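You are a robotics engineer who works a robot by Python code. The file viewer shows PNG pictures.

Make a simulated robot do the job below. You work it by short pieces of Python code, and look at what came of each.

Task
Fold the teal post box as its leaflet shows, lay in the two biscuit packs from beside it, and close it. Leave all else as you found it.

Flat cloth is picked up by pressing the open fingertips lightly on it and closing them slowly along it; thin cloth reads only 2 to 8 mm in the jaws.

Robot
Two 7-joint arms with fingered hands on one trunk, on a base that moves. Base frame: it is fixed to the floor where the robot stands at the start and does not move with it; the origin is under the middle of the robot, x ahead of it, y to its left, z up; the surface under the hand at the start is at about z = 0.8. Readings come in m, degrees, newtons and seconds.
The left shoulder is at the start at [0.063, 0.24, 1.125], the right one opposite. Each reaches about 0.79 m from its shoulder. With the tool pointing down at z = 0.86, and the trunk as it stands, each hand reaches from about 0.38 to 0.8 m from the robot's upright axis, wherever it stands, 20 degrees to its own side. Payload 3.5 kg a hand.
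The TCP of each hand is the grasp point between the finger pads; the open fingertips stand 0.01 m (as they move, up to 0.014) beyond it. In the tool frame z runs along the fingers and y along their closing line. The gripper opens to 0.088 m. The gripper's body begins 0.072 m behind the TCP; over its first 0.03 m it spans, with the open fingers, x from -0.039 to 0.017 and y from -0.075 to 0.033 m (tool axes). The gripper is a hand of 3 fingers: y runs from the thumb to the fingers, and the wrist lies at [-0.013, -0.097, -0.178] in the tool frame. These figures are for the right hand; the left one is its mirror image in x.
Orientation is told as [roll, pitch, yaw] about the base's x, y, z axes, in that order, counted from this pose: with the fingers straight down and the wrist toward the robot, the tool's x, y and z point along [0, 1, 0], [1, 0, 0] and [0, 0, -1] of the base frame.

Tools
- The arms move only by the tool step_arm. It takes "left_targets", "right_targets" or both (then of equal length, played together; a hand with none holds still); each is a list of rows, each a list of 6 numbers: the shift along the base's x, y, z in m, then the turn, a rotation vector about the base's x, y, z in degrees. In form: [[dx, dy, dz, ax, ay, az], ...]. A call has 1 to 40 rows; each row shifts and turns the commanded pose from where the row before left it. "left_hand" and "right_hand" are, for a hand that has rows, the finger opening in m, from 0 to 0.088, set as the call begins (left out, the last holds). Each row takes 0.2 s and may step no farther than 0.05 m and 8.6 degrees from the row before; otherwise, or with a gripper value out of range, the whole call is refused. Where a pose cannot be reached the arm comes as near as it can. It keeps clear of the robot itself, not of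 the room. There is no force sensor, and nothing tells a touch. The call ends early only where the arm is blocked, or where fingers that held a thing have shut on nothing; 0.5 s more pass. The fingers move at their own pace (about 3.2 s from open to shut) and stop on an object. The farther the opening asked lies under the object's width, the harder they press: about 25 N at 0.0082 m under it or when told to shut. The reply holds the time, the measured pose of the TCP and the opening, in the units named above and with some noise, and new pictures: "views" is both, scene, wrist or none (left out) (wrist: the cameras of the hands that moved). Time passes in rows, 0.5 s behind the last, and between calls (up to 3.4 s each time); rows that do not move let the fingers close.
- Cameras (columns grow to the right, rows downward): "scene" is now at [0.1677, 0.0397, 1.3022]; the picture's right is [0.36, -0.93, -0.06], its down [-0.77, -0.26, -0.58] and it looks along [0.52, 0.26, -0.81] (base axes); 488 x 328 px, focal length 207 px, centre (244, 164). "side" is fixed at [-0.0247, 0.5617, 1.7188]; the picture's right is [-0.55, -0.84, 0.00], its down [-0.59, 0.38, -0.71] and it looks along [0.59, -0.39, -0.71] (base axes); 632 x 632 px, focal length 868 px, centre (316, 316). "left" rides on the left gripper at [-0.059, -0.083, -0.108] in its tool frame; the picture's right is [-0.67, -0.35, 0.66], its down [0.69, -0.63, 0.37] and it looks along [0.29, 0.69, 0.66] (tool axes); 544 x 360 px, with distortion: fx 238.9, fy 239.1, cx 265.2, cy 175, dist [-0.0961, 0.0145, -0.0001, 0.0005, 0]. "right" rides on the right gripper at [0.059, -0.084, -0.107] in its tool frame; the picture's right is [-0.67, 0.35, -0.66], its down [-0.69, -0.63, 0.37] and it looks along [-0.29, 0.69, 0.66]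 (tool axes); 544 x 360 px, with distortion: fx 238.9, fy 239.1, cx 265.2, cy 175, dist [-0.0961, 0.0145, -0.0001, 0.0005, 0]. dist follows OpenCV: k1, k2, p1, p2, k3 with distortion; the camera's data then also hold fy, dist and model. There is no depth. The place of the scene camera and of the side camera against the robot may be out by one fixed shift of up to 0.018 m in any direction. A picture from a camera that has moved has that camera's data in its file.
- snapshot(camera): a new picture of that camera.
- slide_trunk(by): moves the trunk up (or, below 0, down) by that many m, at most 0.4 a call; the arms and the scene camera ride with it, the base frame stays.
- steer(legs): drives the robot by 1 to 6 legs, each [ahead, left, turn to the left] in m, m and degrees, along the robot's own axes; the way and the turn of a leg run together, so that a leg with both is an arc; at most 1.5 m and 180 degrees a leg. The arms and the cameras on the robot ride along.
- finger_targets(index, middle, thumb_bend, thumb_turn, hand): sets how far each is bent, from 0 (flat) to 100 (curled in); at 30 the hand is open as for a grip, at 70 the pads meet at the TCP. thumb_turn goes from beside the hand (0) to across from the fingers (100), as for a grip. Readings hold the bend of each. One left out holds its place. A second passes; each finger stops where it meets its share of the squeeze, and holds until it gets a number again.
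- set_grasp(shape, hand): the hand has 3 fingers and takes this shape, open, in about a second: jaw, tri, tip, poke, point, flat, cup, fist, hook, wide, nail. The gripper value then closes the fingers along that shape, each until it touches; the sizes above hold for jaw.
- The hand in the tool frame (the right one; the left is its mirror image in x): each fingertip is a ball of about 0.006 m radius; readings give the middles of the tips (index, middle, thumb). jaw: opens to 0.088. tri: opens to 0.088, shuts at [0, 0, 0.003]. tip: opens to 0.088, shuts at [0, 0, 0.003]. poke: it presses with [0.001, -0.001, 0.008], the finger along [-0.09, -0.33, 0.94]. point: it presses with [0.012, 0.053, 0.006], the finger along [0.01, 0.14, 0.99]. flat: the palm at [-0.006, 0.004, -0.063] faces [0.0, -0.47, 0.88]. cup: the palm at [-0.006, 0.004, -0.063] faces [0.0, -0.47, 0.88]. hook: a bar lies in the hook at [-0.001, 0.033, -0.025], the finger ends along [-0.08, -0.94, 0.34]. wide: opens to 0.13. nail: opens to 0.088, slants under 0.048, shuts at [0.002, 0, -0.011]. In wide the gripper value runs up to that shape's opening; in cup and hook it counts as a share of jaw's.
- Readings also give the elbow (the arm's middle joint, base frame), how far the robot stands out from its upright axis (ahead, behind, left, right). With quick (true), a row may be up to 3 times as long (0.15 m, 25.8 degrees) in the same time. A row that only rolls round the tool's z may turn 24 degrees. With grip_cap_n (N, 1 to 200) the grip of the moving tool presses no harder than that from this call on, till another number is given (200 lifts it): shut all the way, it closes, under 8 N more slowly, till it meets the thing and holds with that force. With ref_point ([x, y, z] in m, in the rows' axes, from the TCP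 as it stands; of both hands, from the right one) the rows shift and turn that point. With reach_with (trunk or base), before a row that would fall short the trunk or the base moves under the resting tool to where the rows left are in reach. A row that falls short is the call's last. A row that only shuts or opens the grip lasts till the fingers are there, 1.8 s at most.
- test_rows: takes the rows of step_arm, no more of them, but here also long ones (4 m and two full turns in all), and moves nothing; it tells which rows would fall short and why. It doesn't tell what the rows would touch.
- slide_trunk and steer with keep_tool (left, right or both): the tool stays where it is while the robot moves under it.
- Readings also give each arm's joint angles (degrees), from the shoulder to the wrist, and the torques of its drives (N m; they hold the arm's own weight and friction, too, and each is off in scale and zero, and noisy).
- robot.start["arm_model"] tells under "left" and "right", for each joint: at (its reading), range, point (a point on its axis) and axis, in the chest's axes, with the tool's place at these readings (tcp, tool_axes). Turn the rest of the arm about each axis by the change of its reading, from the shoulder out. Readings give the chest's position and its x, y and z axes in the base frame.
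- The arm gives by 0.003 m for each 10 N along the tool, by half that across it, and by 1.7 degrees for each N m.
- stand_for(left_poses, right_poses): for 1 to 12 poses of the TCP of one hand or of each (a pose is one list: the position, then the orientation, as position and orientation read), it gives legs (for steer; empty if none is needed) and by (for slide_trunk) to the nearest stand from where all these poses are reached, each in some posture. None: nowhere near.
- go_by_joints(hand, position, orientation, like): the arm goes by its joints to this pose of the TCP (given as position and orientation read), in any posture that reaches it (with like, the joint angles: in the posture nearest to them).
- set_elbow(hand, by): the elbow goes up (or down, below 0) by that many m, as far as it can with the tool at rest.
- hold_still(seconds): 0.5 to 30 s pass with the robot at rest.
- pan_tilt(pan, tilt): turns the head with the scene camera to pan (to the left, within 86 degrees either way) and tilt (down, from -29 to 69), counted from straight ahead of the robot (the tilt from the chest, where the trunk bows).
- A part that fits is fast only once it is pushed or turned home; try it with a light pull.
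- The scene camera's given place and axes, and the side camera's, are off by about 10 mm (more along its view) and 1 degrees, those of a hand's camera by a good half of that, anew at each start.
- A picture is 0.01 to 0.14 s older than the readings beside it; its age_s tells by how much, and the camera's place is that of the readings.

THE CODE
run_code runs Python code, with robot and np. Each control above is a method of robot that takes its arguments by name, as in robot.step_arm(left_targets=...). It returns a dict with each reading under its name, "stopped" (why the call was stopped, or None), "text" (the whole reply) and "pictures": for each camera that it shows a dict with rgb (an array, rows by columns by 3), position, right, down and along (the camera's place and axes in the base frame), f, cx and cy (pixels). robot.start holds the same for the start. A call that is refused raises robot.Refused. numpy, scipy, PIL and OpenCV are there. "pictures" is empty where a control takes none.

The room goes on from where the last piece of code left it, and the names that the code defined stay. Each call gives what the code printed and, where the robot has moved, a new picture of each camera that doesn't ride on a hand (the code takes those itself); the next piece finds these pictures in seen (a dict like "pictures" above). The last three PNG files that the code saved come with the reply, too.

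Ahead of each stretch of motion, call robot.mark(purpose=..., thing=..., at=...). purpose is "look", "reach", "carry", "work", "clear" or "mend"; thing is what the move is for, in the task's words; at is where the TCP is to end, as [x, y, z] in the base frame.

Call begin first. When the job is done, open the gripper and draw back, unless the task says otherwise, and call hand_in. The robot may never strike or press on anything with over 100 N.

Request:
begin()

```text
The code runs in /workdir/runs/start0.
time: 0.0
left_position: [0.4364, 0.3519, 0.9807]
left_orientation: [-0.1, 0.1, 0.1]
left_width: 0.0876
left_shape: jaw
left_bend: [30.0, 30.0, 30.0, 97.0]
left_fingertips: [[-0.0054, 0.0485, 0.0022], [0.0091, 0.0503, 0.0031], [0.0003, -0.0497, 0.0007]]
left_joint angles: [14.0, 84.1, 5.8, 129.8, 92.1, -88.9, 71.0]
left_joint torques: [5.93, 10.96, 5.46, 0.14, -0.11, -0.01, 0.1]
left_elbow: [0.1164, 0.5367, 1.0983]
right_position: [0.5149, -0.0823, 0.9716]
right_orientation: [0.1, 0.1, -0.1]
right_width: 0.0875
right_shape: jaw
right_bend: [30.0, 30.0, 30.0, 97.0]
right_fingertips: [[0.0054, 0.0498, 0.0013], [-0.0083, 0.0499, 0.0026], [0.0, -0.0505, 0.0006]]
right_joint angles: [118.0, 53.3, -104.7, 116.0, -136.3, 73.9, -102.6]
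right_joint torques: [11.57, 2.71, 4.26, -1.99, -0.36, -0.2, -0.01]
right_elbow: [0.3351, -0.3457, 1.2668]
trunk travel left (down, up): [-0.208, 0.246]
robot x, y, heading: [0.0028, -0.0002, -0.0]
stands out: [0.578, 0.23, 0.608, 0.415]
chest position: [0.0219, 0.0001, 1.1346]
chest axes: [[0.9866, -0.0002, -0.1634], [0.0, 1.0, -0.001], [0.1634, 0.001, 0.9866]]
head pan, tilt: [21.6, 45.7]
at 0 s; pictures: scene, side
```

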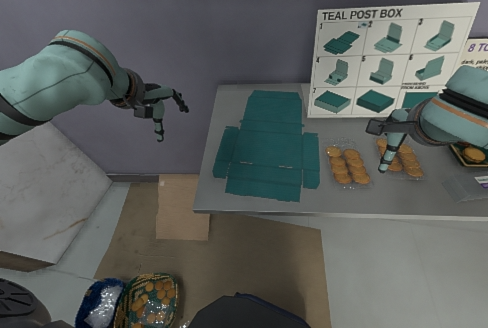

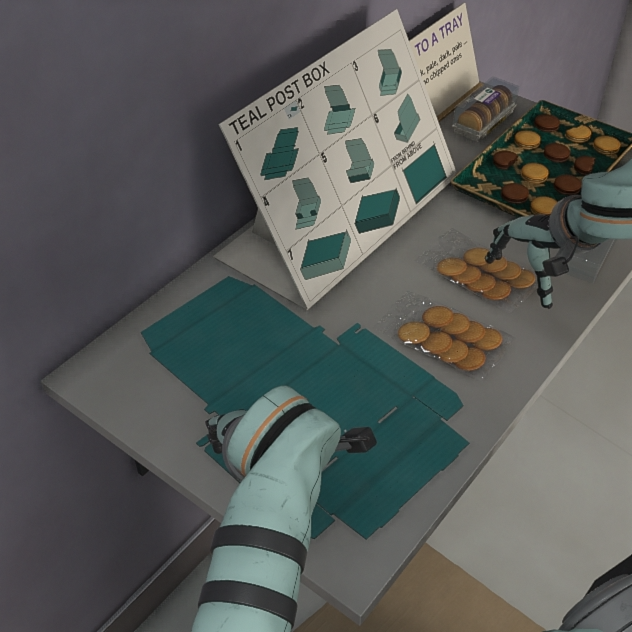

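```python
from PIL import Image
import cv2, json
print(robot.start.keys())
P={}
for c in ['scene','side','left','right']:
    r=robot.snapshot(camera=c)
    P[c]=r['pictures'][c]
    print(c,{k:v for k,v in P[c].items() if k!='rgb'})
def save(img,name,box=None,s=1):
    im=Image.fromarray(np.asarray(img).astype(np.uint8))
    if box: im=im.crop(box)
    im=im.resize((int(im.width*s),int(im.height*s)),Image.LANCZOS)
    im.save(name)
save(P['side']['rgb'],'a.png',(210,0,470,320),4)
save(P['left']['rgb'],'b.png',None,2)
save(P['right']['rgb'],'c.png',None,2)
print(robot.start['arm_model'])
```

```text
dict_keys(['stopped', 'text', 'time', 'left_position', 'left_orientation', 'left_width', 'left_shape', 'left_bend', 'left_fingertips', 'left_joint angles', 'left_joint torques', 'left_elbow', 'right_position', 'right_orientation', 'right_width', 'right_shape', 'right_bend', 'right_fingertips', 'right_joint angles', 'right_joint torques', 'right_elbow', 'trunk travel left (down, up)', 'robot x, y, heading', 'stands out', 'chest position', 'chest axes', 'head pan, tilt', 'pictures', 'arm_model'])
scene {'position': array([0.1677, 0.0397, 1.3022]), 'right': array([ 0.3638, -0.9296, -0.0593]), 'down': array([-0.7708, -0.2647, -0.5794]), 'along': array([ 0.5229,  0.2565, -0.8129]), 'f': 207.0, 'cx': 244.0, 'cy': 164.0, 'age_s': 0.083}
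side {'position': array([-0.0247,  0.5617,  1.7188]), 'right': array([-0.545 , -0.8384,  0.    ]), 'down': array([-0.5917,  0.3846, -0.7085]), 'along': array([ 0.594 , -0.3862, -0.7057]), 'f': 868.2, 'cx': 316.0, 'cy': 316.0, 'age_s': 0.102}
left {'position': array([0.353 , 0.2937, 1.0879]), 'right': array([-0.3502, -0.6697, -0.6549]), 'down': array([-0.6293,  0.6861, -0.3651]), 'along': array([ 0.6938,  0.2843, -0.6617]), 'f': 238.9, 'cx': 265.2, 'cy': 175.0, 'fy': 239.1, 'dist': array([-0.0961,  0.0145, -0.0001,  0.0005,  0.    ]), 'model': 'radial', 'age_s': 0.102}
right {'position': array([ 0.4299, -0.0222,  1.0782]), 'right': array([ 0.3483, -0.6708,  0.6548]), 'down': array([-0.6316, -0.6841, -0.3649]), 'along': array([ 0.6926, -0.2865, -0.6619]), 'f': 238.9, 'cx': 265.2, 'cy': 175.0, 'fy': 239.1, 'dist': array([-0.0961,  0.0145, -0.0001,  0.0005,  0.    ]), 'model': 'radial', 'age_s': 0.08}
{'left': {'at': [14.02, 84.07, 5.85, 129.76, 92.11, -88.91, 71.0], 'range': [[-66.0, 170.0], [-23.0, 147.0], [-147.0, 147.0], [2.0, 144.0], [-164.0, 164.0], [-164.0, 164.0], [-172.0, 172.0]], 'point': [[0.0372, 0.1718, -0.003], [0.042, 0.239, -0.0023], [0.0506, 0.3286, -0.0105], [0.0978, 0.5358, -0.0201], [0.178, 0.4945, 0.0126], [0.3068, 0.3623, 0.0735], [0.3467, 0.3624, 0.0356]], 'axis': [[0.001, -0.955, -0.2965], [0.9695, -0.0717, 0.2342], [-0.0952, -0.9913, 0.0909], [0.3233, -0.1171, -0.939], [-0.6629, 0.6801, -0.3131], [-0.9263, -0.2823, -0.2497], [-0.7253, -0.0012, 0.6885]], 'slides': [False, False, False, False, False, False, False], 'tcp': [0.4317, 0.3499, -0.0859], 'tool_axes': [[-0.0007, 1.0, 0.001], [0.9863, 0.0005, 0.1649], [0.1649, 0.0011, -0.9863]]}, 'right': {'at': [118.02, 53.28, -104.72, 115.96, -136.29, 73.9, -102.61], 'range': [[-66.0, 170.0], [-23.0, 147.0],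 [-147.0, 147.0], [2.0, 144.0], [-164.0, 164.0], [-164.0, 164.0], [-172.0, 172.0]], 'point': [[0.0372, -0.1742, -0.0033], [0.0547, -0.233, 0.0246], [0.119, -0.2737, 0.0733], [0.2871, -0.3468, 0.1813], [0.3361, -0.2684, 0.156], [0.3844, -0.0972, 0.0775], [0.4243, -0.0972, 0.0397]], 'axis': [[-0.0007, -0.9556, 0.2945], [0.4723, -0.2599, -0.8422], [0.7119, -0.451, 0.5384], [-0.3247, 0.4684, 0.8217], [0.2482, 0.8805, -0.4038], [-0.2187, 0.1908, -0.957], [0.7253, 0.0, -0.6884]], 'slides': [False, False, False, False, False, False, False], 'tcp': [0.5093, -0.0844, -0.0819], 'tool_axes': [[0.0013, 1.0, 0.0015], [0.9863, -0.0016, 0.1649], [0.1649, 0.0012, -0.9863]]}}
at 0 s; pictures: a.png, b.png, c.png
```

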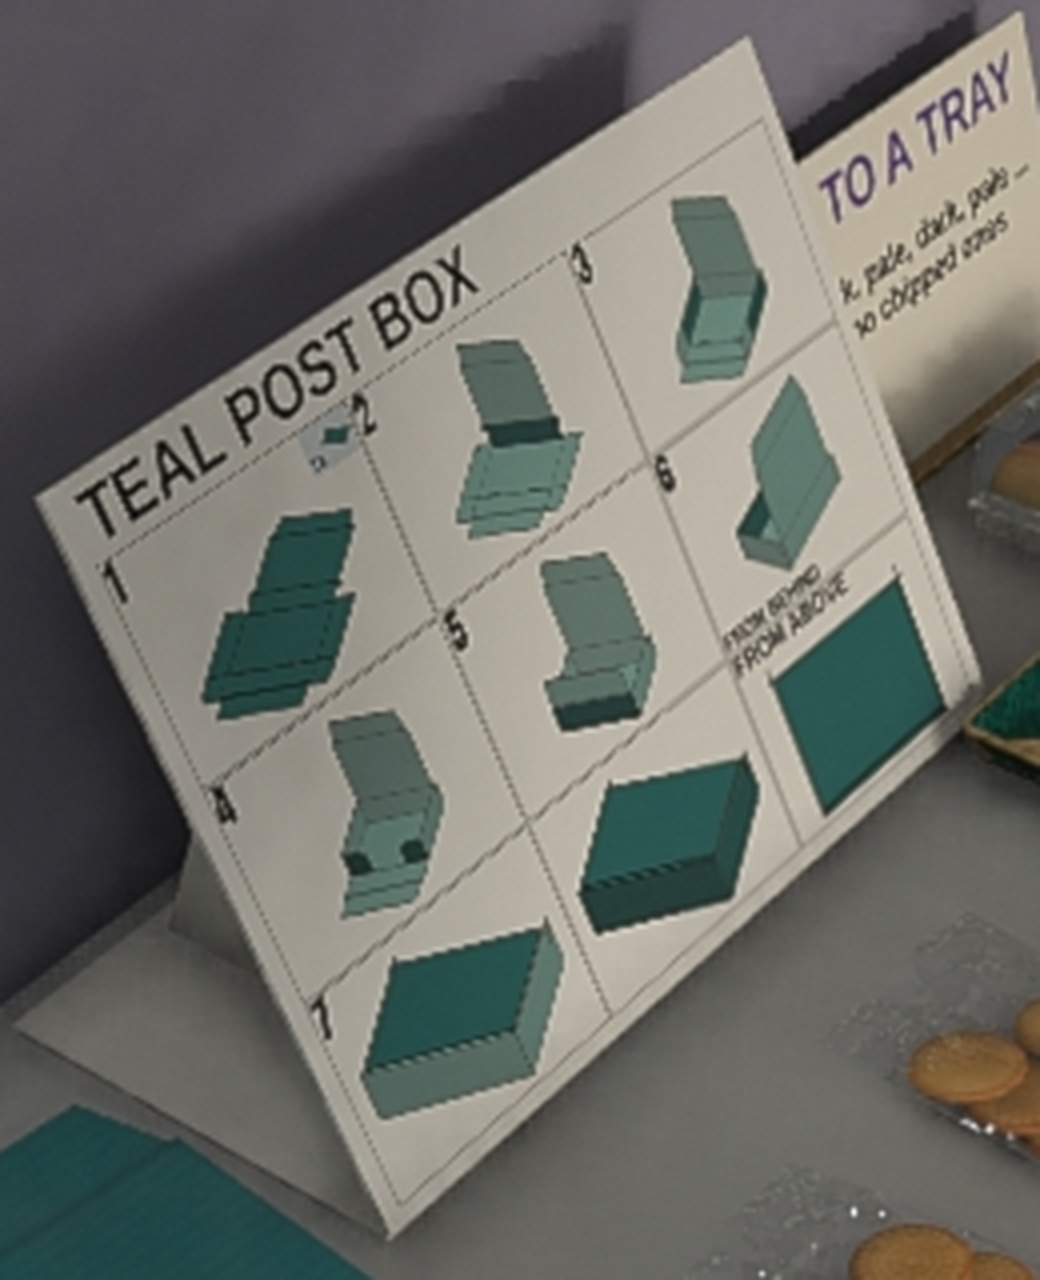

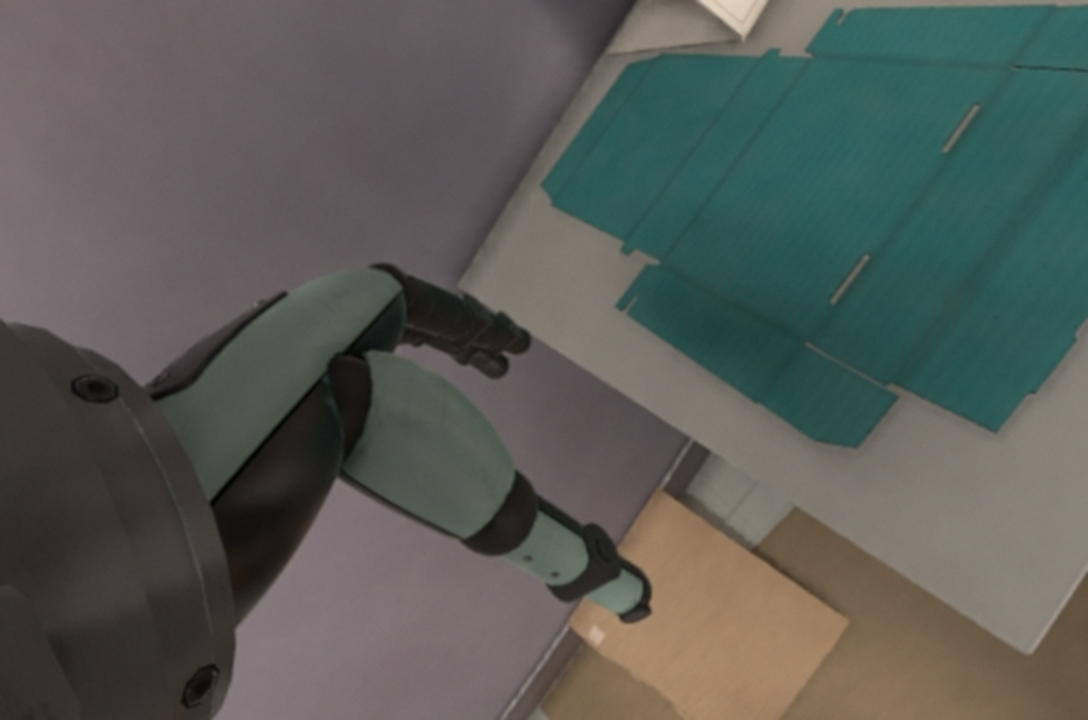

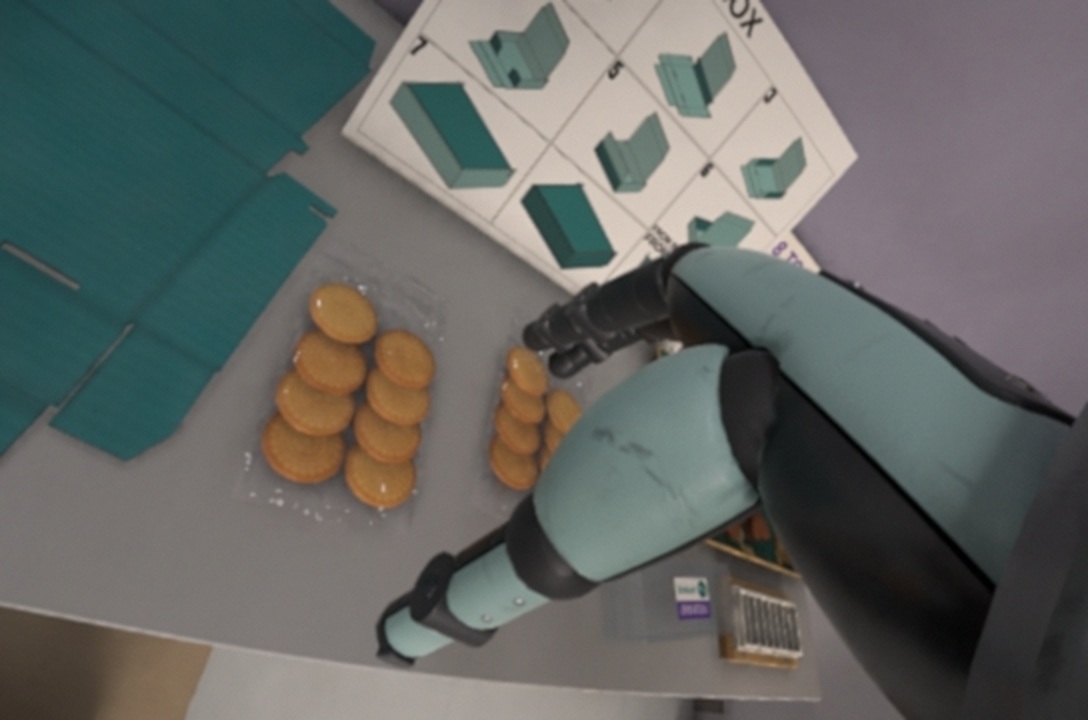

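```python
def snap(c,n=1):
    ps=[robot.snapshot(camera=c)['pictures'][c] for i in range(n)]
    p=dict(ps[-1]); p['rgb']=np.mean([q['rgb'].astype(float) for q in ps],0)
    return p
for c in P: P[c]=snap(c,6)
P0=dict(P)
def proj(p,X):
    X=np.asarray(X,float); d=X-p['position']
    x=d@p['right']; y=d@p['down']; z=d@p['along']
    z=np.where(z>1e-3,z,np.nan)
    x=x/z;y=y/z
    if 'dist' in p:
        k1,k2,p1,p2,k3=p['dist']; r2=x*x+y*y
        g=1+k1*r2+k2*r2**2+k3*r2**3
        x,y=x*g+2*p1*x*y+p2*(r2+2*x*x), y*g+p1*(r2+2*y*y)+2*p2*x*y
    return np.stack([p['cx']+p['f']*x,p['cy']+p.get('fy',p['f'])*y],-1)
def ray(p,uv):
    x=(uv[0]-p['cx'])/p['f']; y=(uv[1]-p['cy'])/p.get('fy',p['f'])
    if 'dist' in p:
        k1,k2,p1,p2,k3=p['dist']; x0,y0=x,y
        for i in range(40):
            r2=x*x+y*y; g=1+k1*r2+k2*r2**2+k3*r2**3
            x,y=(x0-2*p1*x*y-p2*(r2+2*x*x))/g,(y0-p1*(r2+2*y*y)-2*p2*x*y)/g
    d=p['along']+x*p['right']+y*p['down']; return d/np.linalg.norm(d)
def onz(p,uv,z=0.8):
    d=ray(p,uv); return p['position']+d*(z-p['position'][2])/d[2]
def tri(obs):
    A=np.zeros((3,3));b=np.zeros(3)
    for p,uv in obs:
        d=ray(p,uv); M=np.eye(3)-np.outer(d,d); A+=M;b+=M@p['position']
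    X=np.linalg.solve(A,b)
    return X,[np.round(proj(p,X)-uv,1) for p,uv in obs]
def ortho(p,x0,x1,y0,y1,z=0.8,res=0.0005,grid=0.05):
    xs=np.arange(x1,x0,-res); ys=np.arange(y1,y0,-res)
    G=np.stack(list(np.meshgrid(xs,ys,indexing='ij'))+[np.full((len(xs),len(ys)),z)],-1)
    uv=np.nan_to_num(proj(p,G),nan=-99).astype(np.float32)
    im=cv2.remap(np.clip(p['rgb'],0,255).astype(np.uint8),uv[...,0],uv[...,1],cv2.INTER_CUBIC)
    im=np.ascontiguousarray(im)
    if grid:
        for x in np.arange(np.ceil(x0/grid)*grid,x1,grid):
            r=int(round((x1-x)/res)); cv2.putText(im,'%.2f'%x,(0,r),0,0.45,(255,255,0),1)
            for y in np.arange(np.ceil(y0/grid)*grid,y1,grid):
                c=int(round((y1-y)/res)); cv2.drawMarker(im,(c,r),(255,255,0),0,7,1)
        for y in np.arange(np.ceil(y0/grid)*grid,y1,grid):
            c=int(round((y1-y)/res)); cv2.putText(im,'%.2f'%y,(c-15,12),0,0.45,(255,255,0),1)
    return im
def gam(im,g=0.7,k=1.0): return np.clip(255*(np.clip(k*np.asarray(im,float),0,255)/255)**g,0,255)
save(gam(ortho(P['scene'],0.25,0.85,-0.2,0.35)),'a.png')
save(gam(ortho(P['side'],0.25,0.85,-0.2,0.35)),'b.png')
src=np.float32([[218.7,124],[397,9],[455.5,173],[307,310]])
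H=cv2.getPerspectiveTransform(src,np.float32([[0,0],[1500,0],[1500,1200],[0,1200]]))
save(cv2.warpPerspective(gam(P['side']['rgb'],0.8,1.3).astype(np.uint8),H,(1500,1200),flags=cv2.INTER_CUBIC),'c.png')
```

```text
at 0 s; pictures: a.png, b.png, c.png
```

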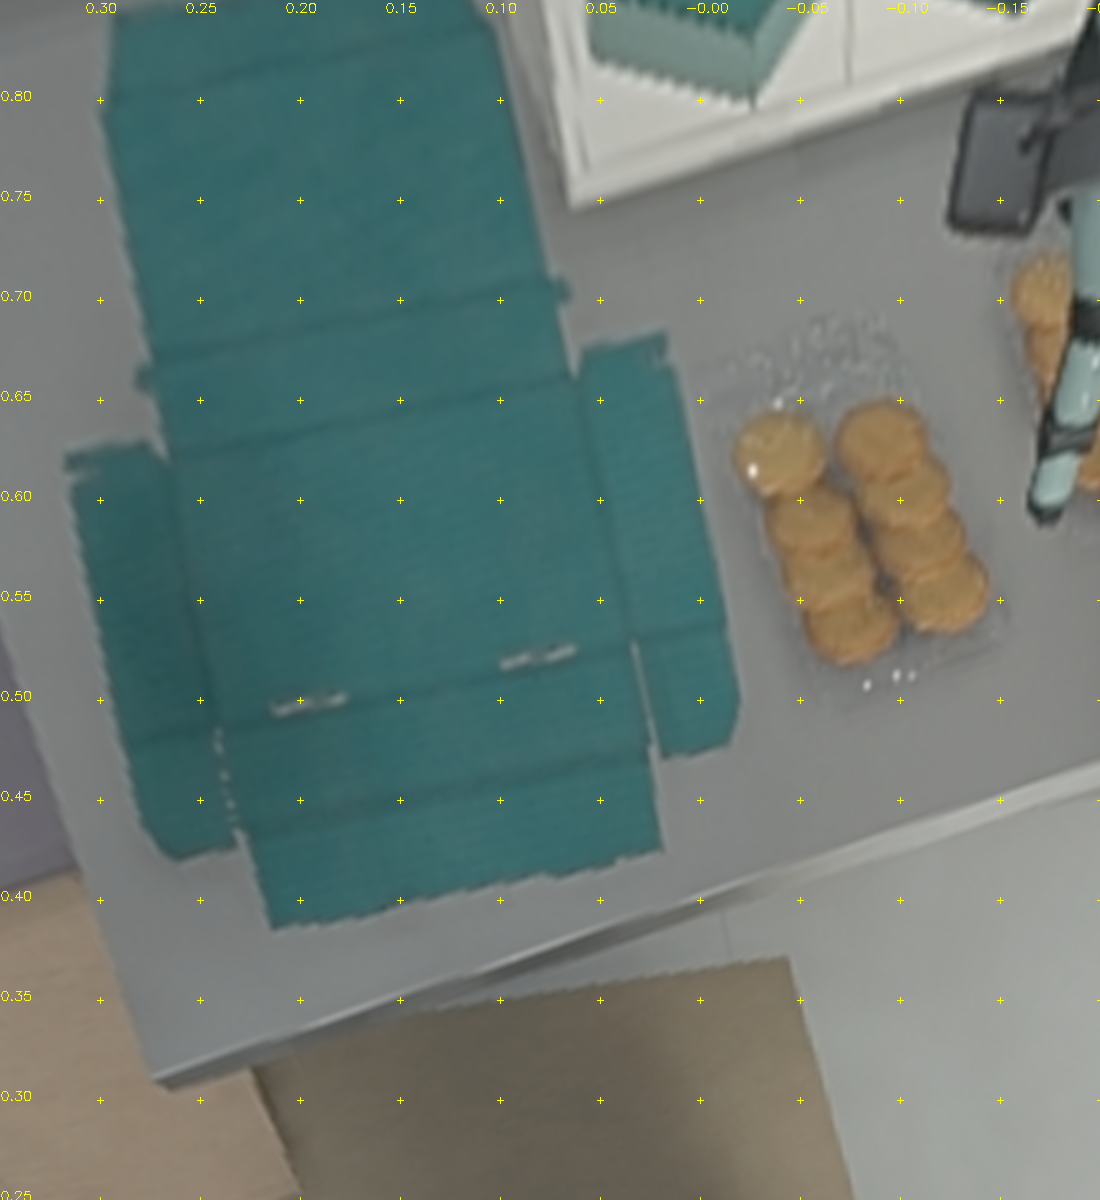

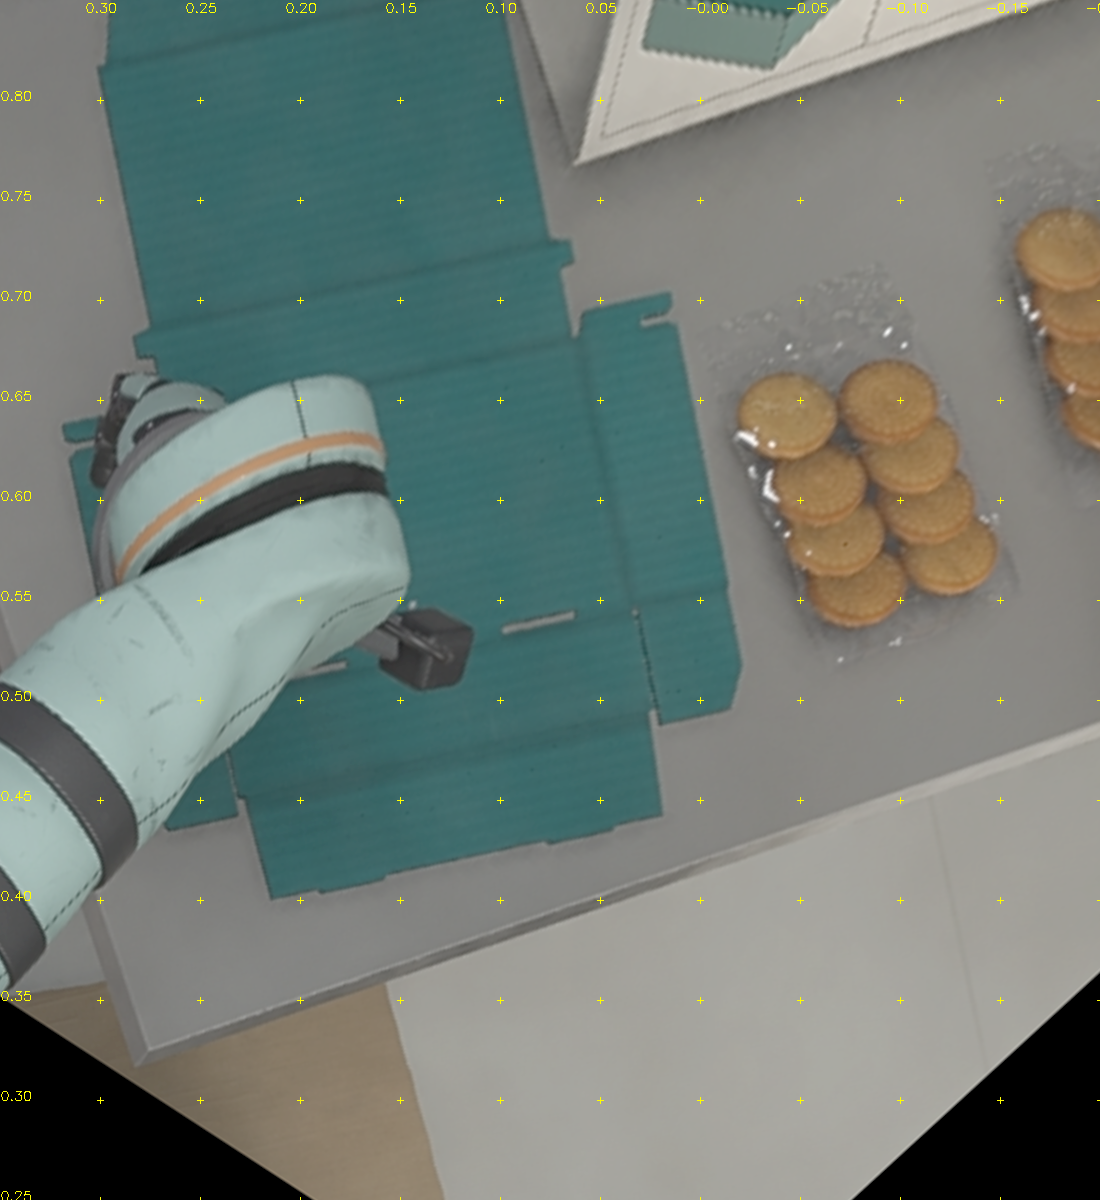

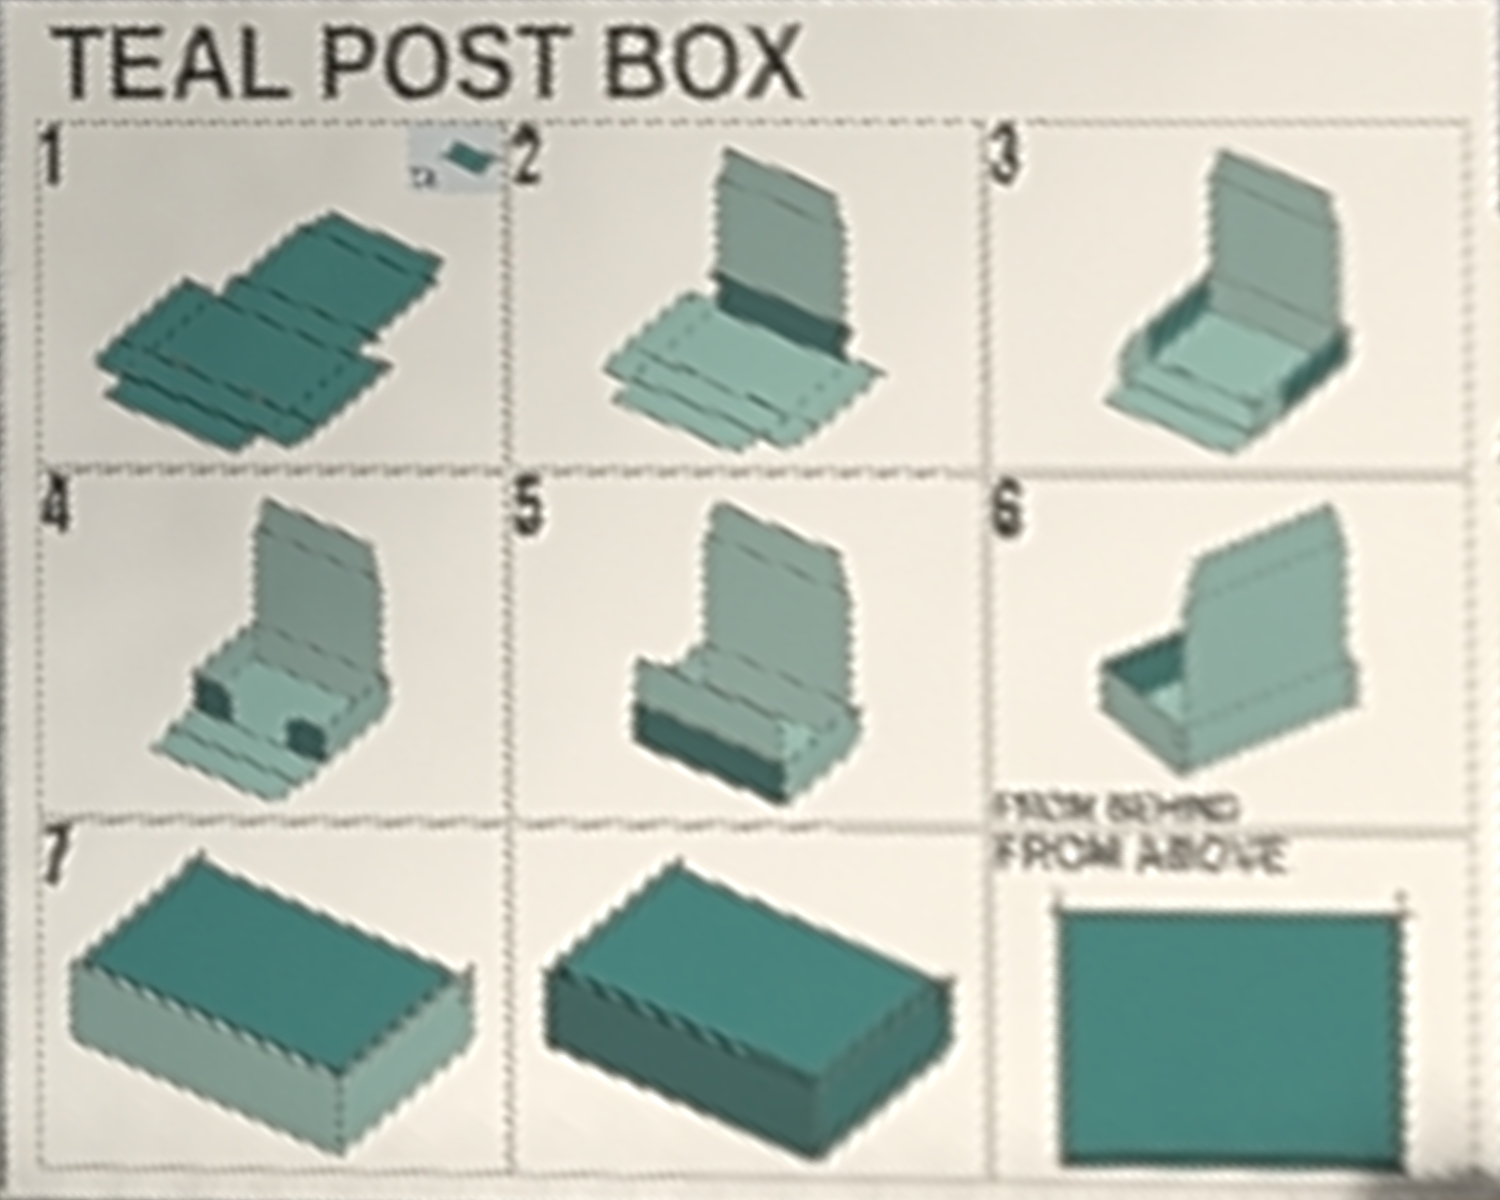

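```python
def zoom(p,box,s,name,g=0.75,k=1.0,pts=None,step=20,ret=False):
    im=Image.fromarray(gam(p['rgb'],g,k).astype(np.uint8)).crop(box)
    im=np.array(im.resize((int(im.width*s),int(im.height*s)),Image.BICUBIC))
    f=lambda u,v:(int(round((u+0.5-box[0])*s-0.5)),int(round((v+0.5-box[1])*s-0.5)))
    if step:
      for u in range(-(-box[0]//step)*step,box[2],step):
        c=f(u,0)[0]; cv2.line(im,(c,0),(c,8),(255,255,0),1); cv2.putText(im,str(u),(c-12,22),0,0.42,(255,255,0),1)
      for v in range(-(-box[1]//step)*step,box[3],step):
        r=f(0,v)[1]; cv2.line(im,(0,r),(8,r),(255,255,0),1); cv2.putText(im,str(v),(10,r+4),0,0.42,(255,255,0),1)
        for u in range(-(-box[0]//step)*step,box[2],step): cv2.circle(im,f(u,v),1,(255,255,0),-1)
    if pts is not None:
        for q in pts:
            if np.all(np.isfinite(q)): cv2.drawMarker(im,f(*q),(255,0,0),0,9,1)
    if ret: return im,f
    Image.fromarray(im).save(name)
zoom(P['left'],(250,0,544,240),5,'a.png')
zoom(P['right'],(0,0,240,270),5,'b.png')
zoom(P['side'],(130,265,480,550),4,'c.png',k=1.3)
```

```text
at 0 s; pictures: a.png, b.png, c.png
```

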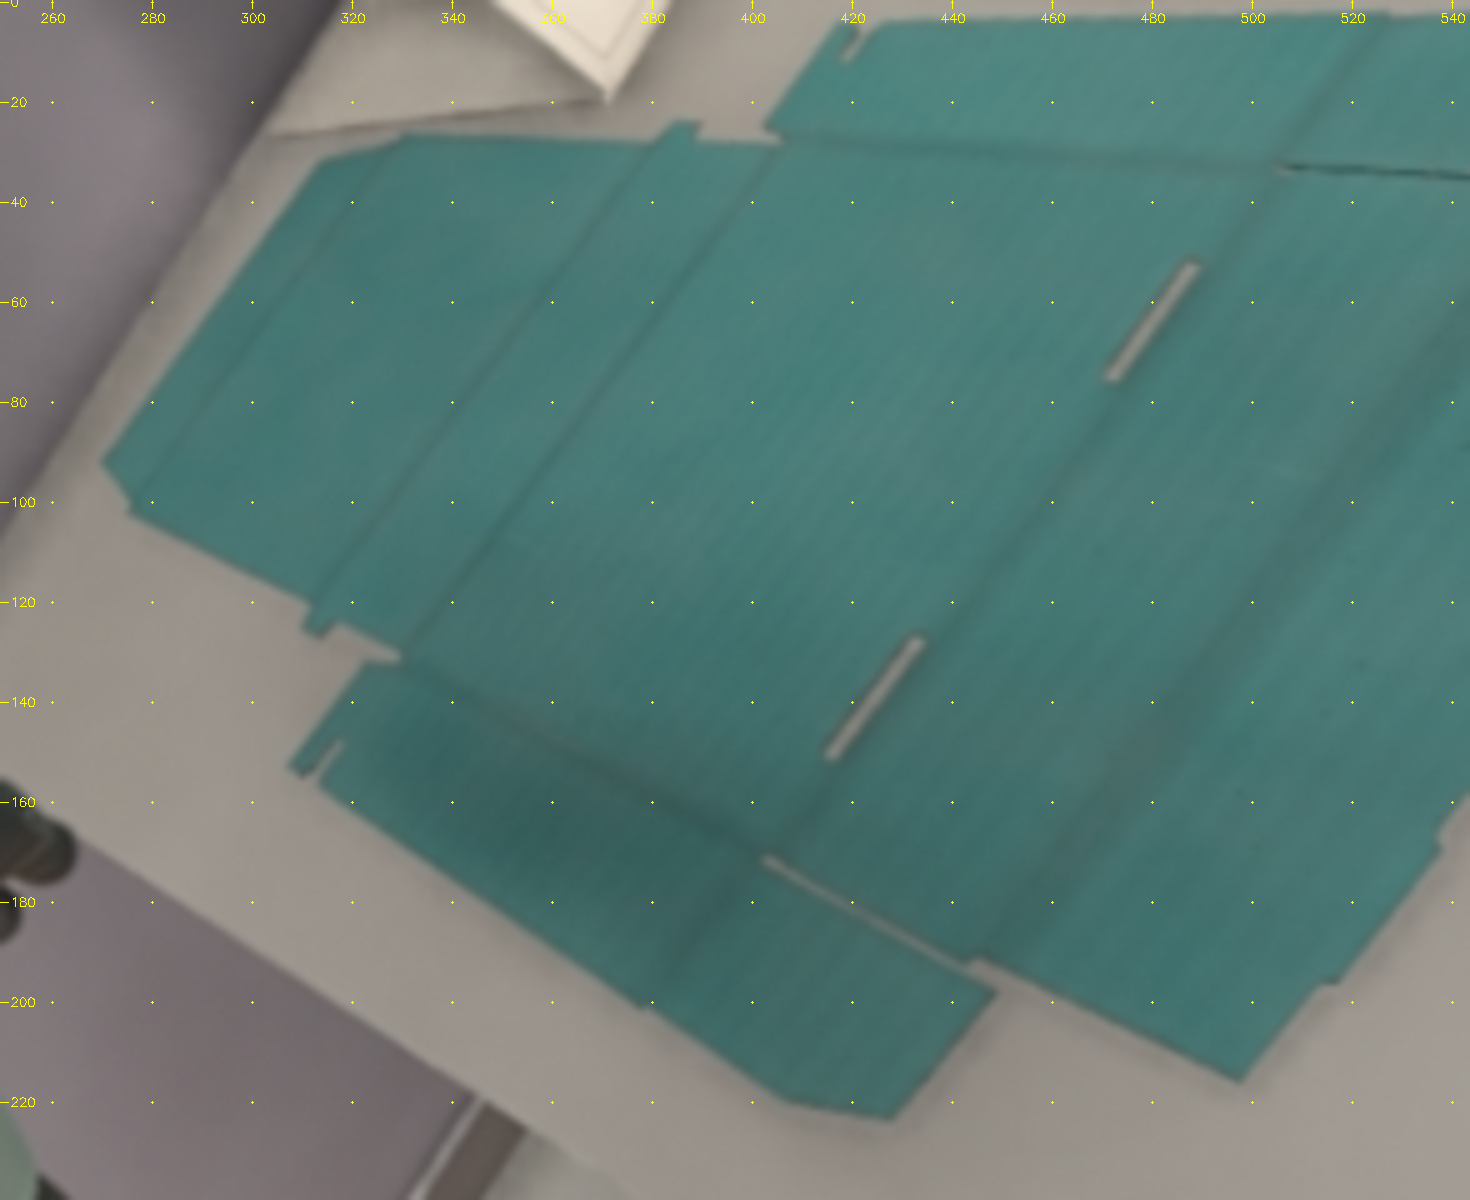

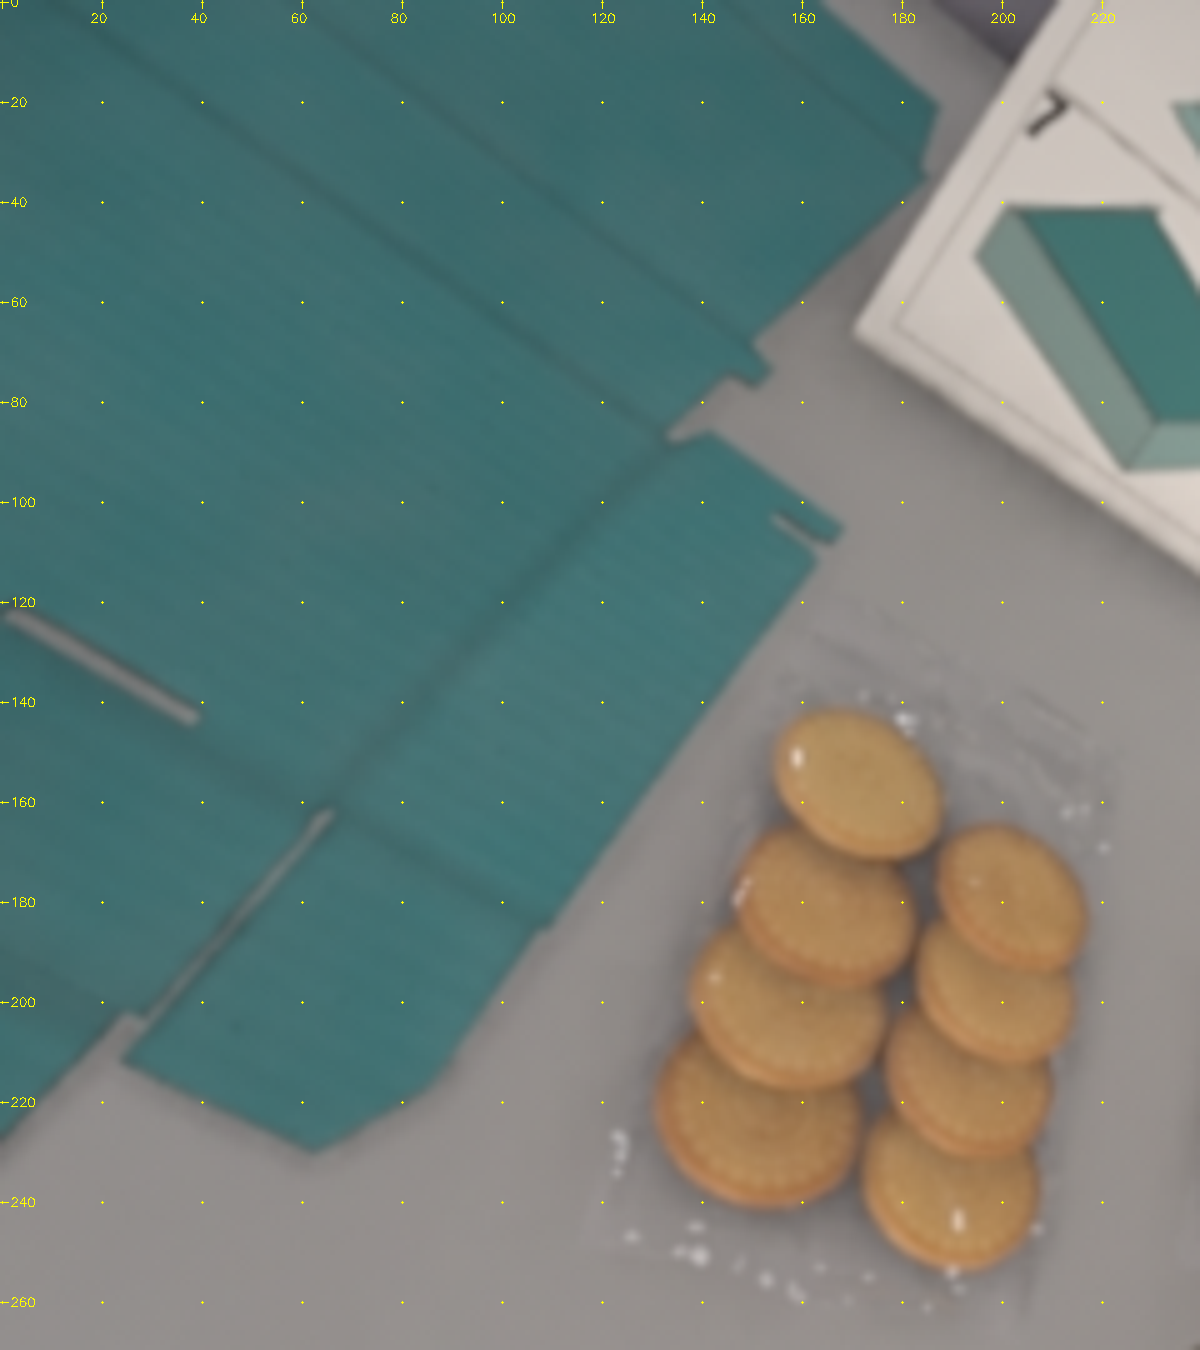

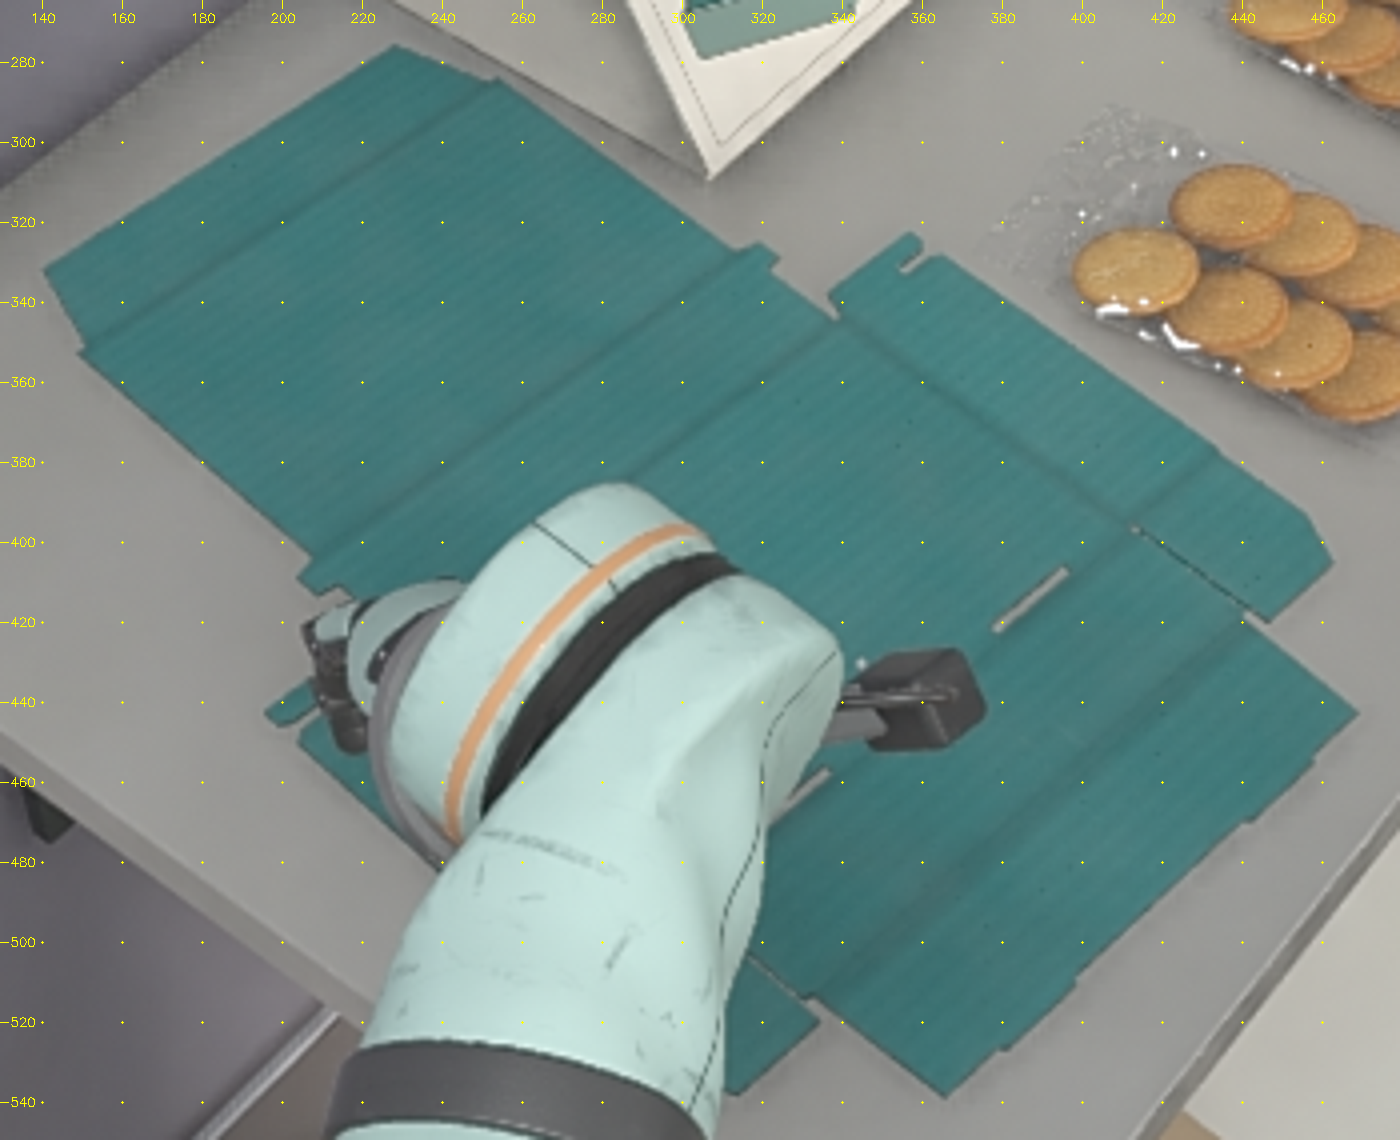

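```python
zoom(P['scene'],(180,75,340,225),8,'a.png',k=1.3,step=10)
def tile(items,name,cols=2):
    ims=[zoom(*a[:3],None,ret=True,**(a[3] if len(a)>3 else {}))[0] for a in items]
    h=max(i.shape[0] for i in ims); w=max(i.shape[1] for i in ims)
    rows=-(-len(ims)//cols); out=np.zeros((rows*h,cols*w,3),np.uint8)
    for n,i in enumerate(ims): out[n//cols*h:n//cols*h+i.shape[0],n%cols*w:n%cols*w+i.shape[1]]=i
    Image.fromarray(out).save(name)
from scipy.spatial.transform import Rotation as Rot
R0=np.array([[0,1,0],[1,0,0],[0,0,-1.]]).T
def Rof(rpy): return Rot.from_euler('xyz',rpy,degrees=True).as_matrix()@R0
def rpy(R): return Rot.from_matrix(R@R0.T).as_euler('xyz',degrees=True)
S=robot.snapshot(camera='scene')
S0=S
def tips(S,h): return np.array(S[h+'_position'])+np.array(S[h+'_fingertips'])@Rof(S[h+'_orientation']).T
tl,tr=tips(S,'left'),tips(S,'right')
o=lambda c,t:dict(pts=proj(P[c],t),step=10,g=0.55)
tile([(P['left'],(215,145,285,205),8,o('left',tl)),(P['left'],(275,265,345,325),8,o('left',tl)),(P['right'],(245,140,315,200),8,o('right',tr)),(P['right'],(170,285,240,345),8,o('right',tr))],'b.png')
tile([(P['side'],(470,215,570,320),7,o('side',tr)),(P['scene'],(125,70,205,155),8,o('scene',tl)),(P['scene'],(355,105,435,185),8,o('scene',tr)),(P['side'],(185,400,255,470),8,o('side',tl))],'c.png')
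```

```text
Traceback (most recent call last):
  File "code4", line 16, in <module>
    tl,tr=tips(S,'left'),tips(S,'right')
          ~~~~^^^^^^^^^^
  File "code4", line 15, in tips
    def tips(S,h): return np.array(S[h+'_position'])+np.array(S[h+'_fingertips'])@Rof(S[h+'_orientation']).T
                                   ~^^^^^^^^^^^^^^^
KeyError: 'left_position'
at 0 s; pictures: a.png
```

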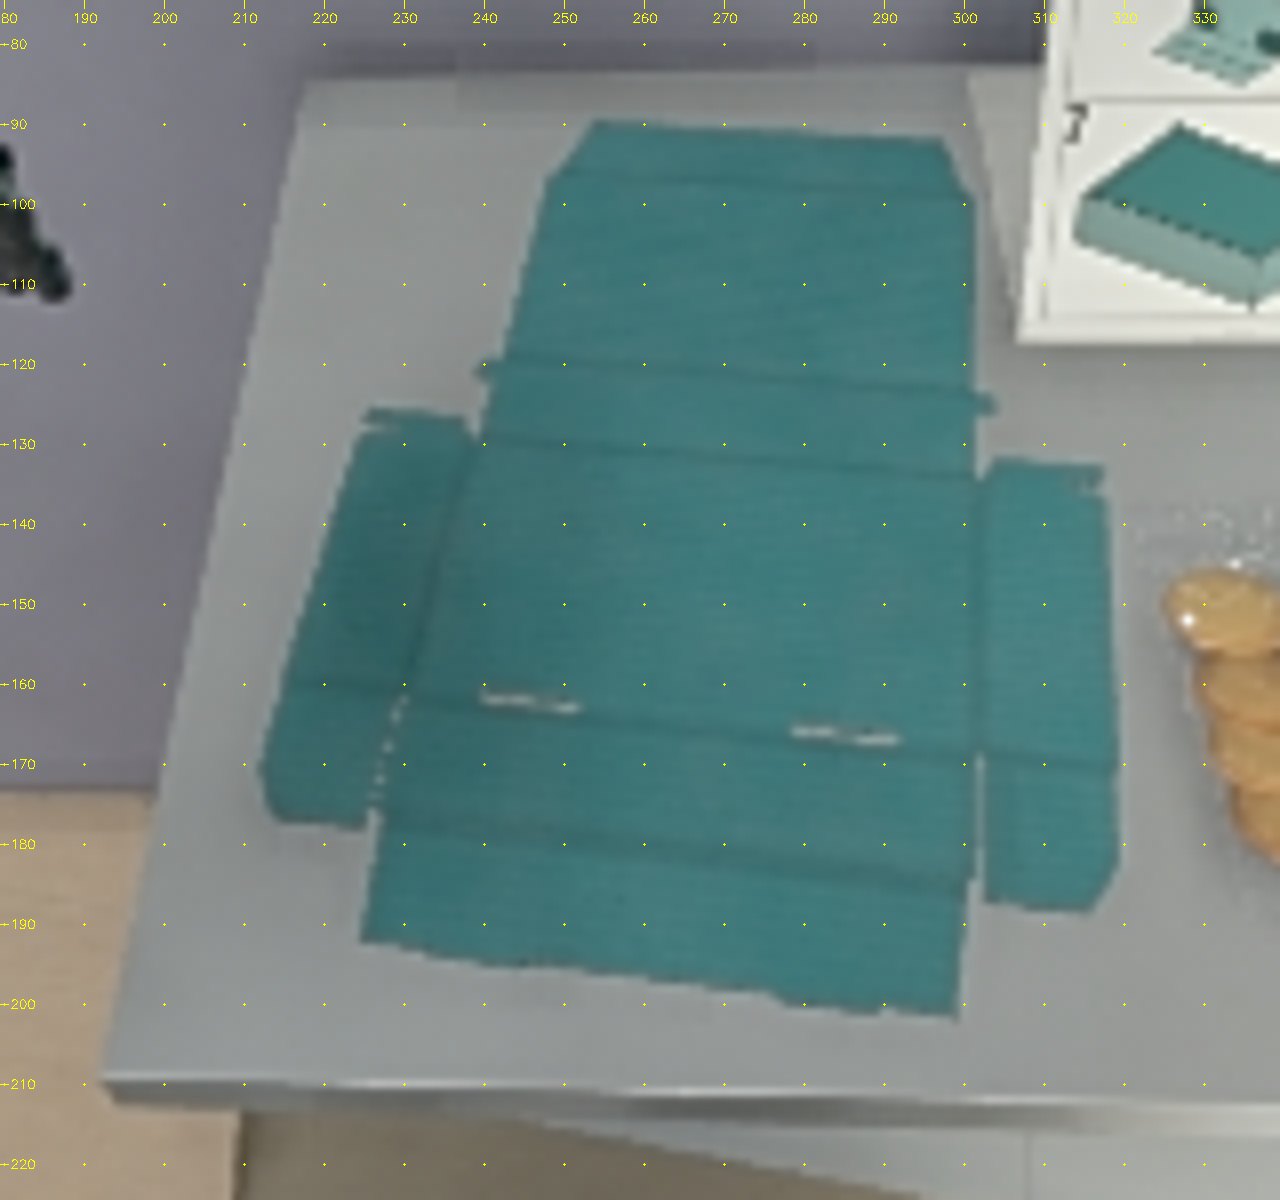

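```python
print(S.keys(),S['text'])
S=robot.start
tl,tr=tips(S,'left'),tips(S,'right')
o=lambda c,t:dict(pts=proj(P[c],t),step=10,g=0.55)
tile([(P['left'],(215,145,285,205),8,o('left',tl)),(P['left'],(275,265,345,325),8,o('left',tl)),(P['right'],(245,140,315,200),8,o('right',tr)),(P['right'],(170,285,240,345),8,o('right',tr))],'b.png')
tile([(P['side'],(470,215,570,320),7,o('side',tr)),(P['scene'],(125,70,205,155),8,o('scene',tl)),(P['scene'],(355,105,435,185),8,o('scene',tr)),(P['side'],(185,400,255,470),8,o('side',tl))],'c.png')
```

```text
dict_keys(['stopped', 'text', 'taken', 'pictures']) taken
at 0 s; pictures: b.png, c.png
```

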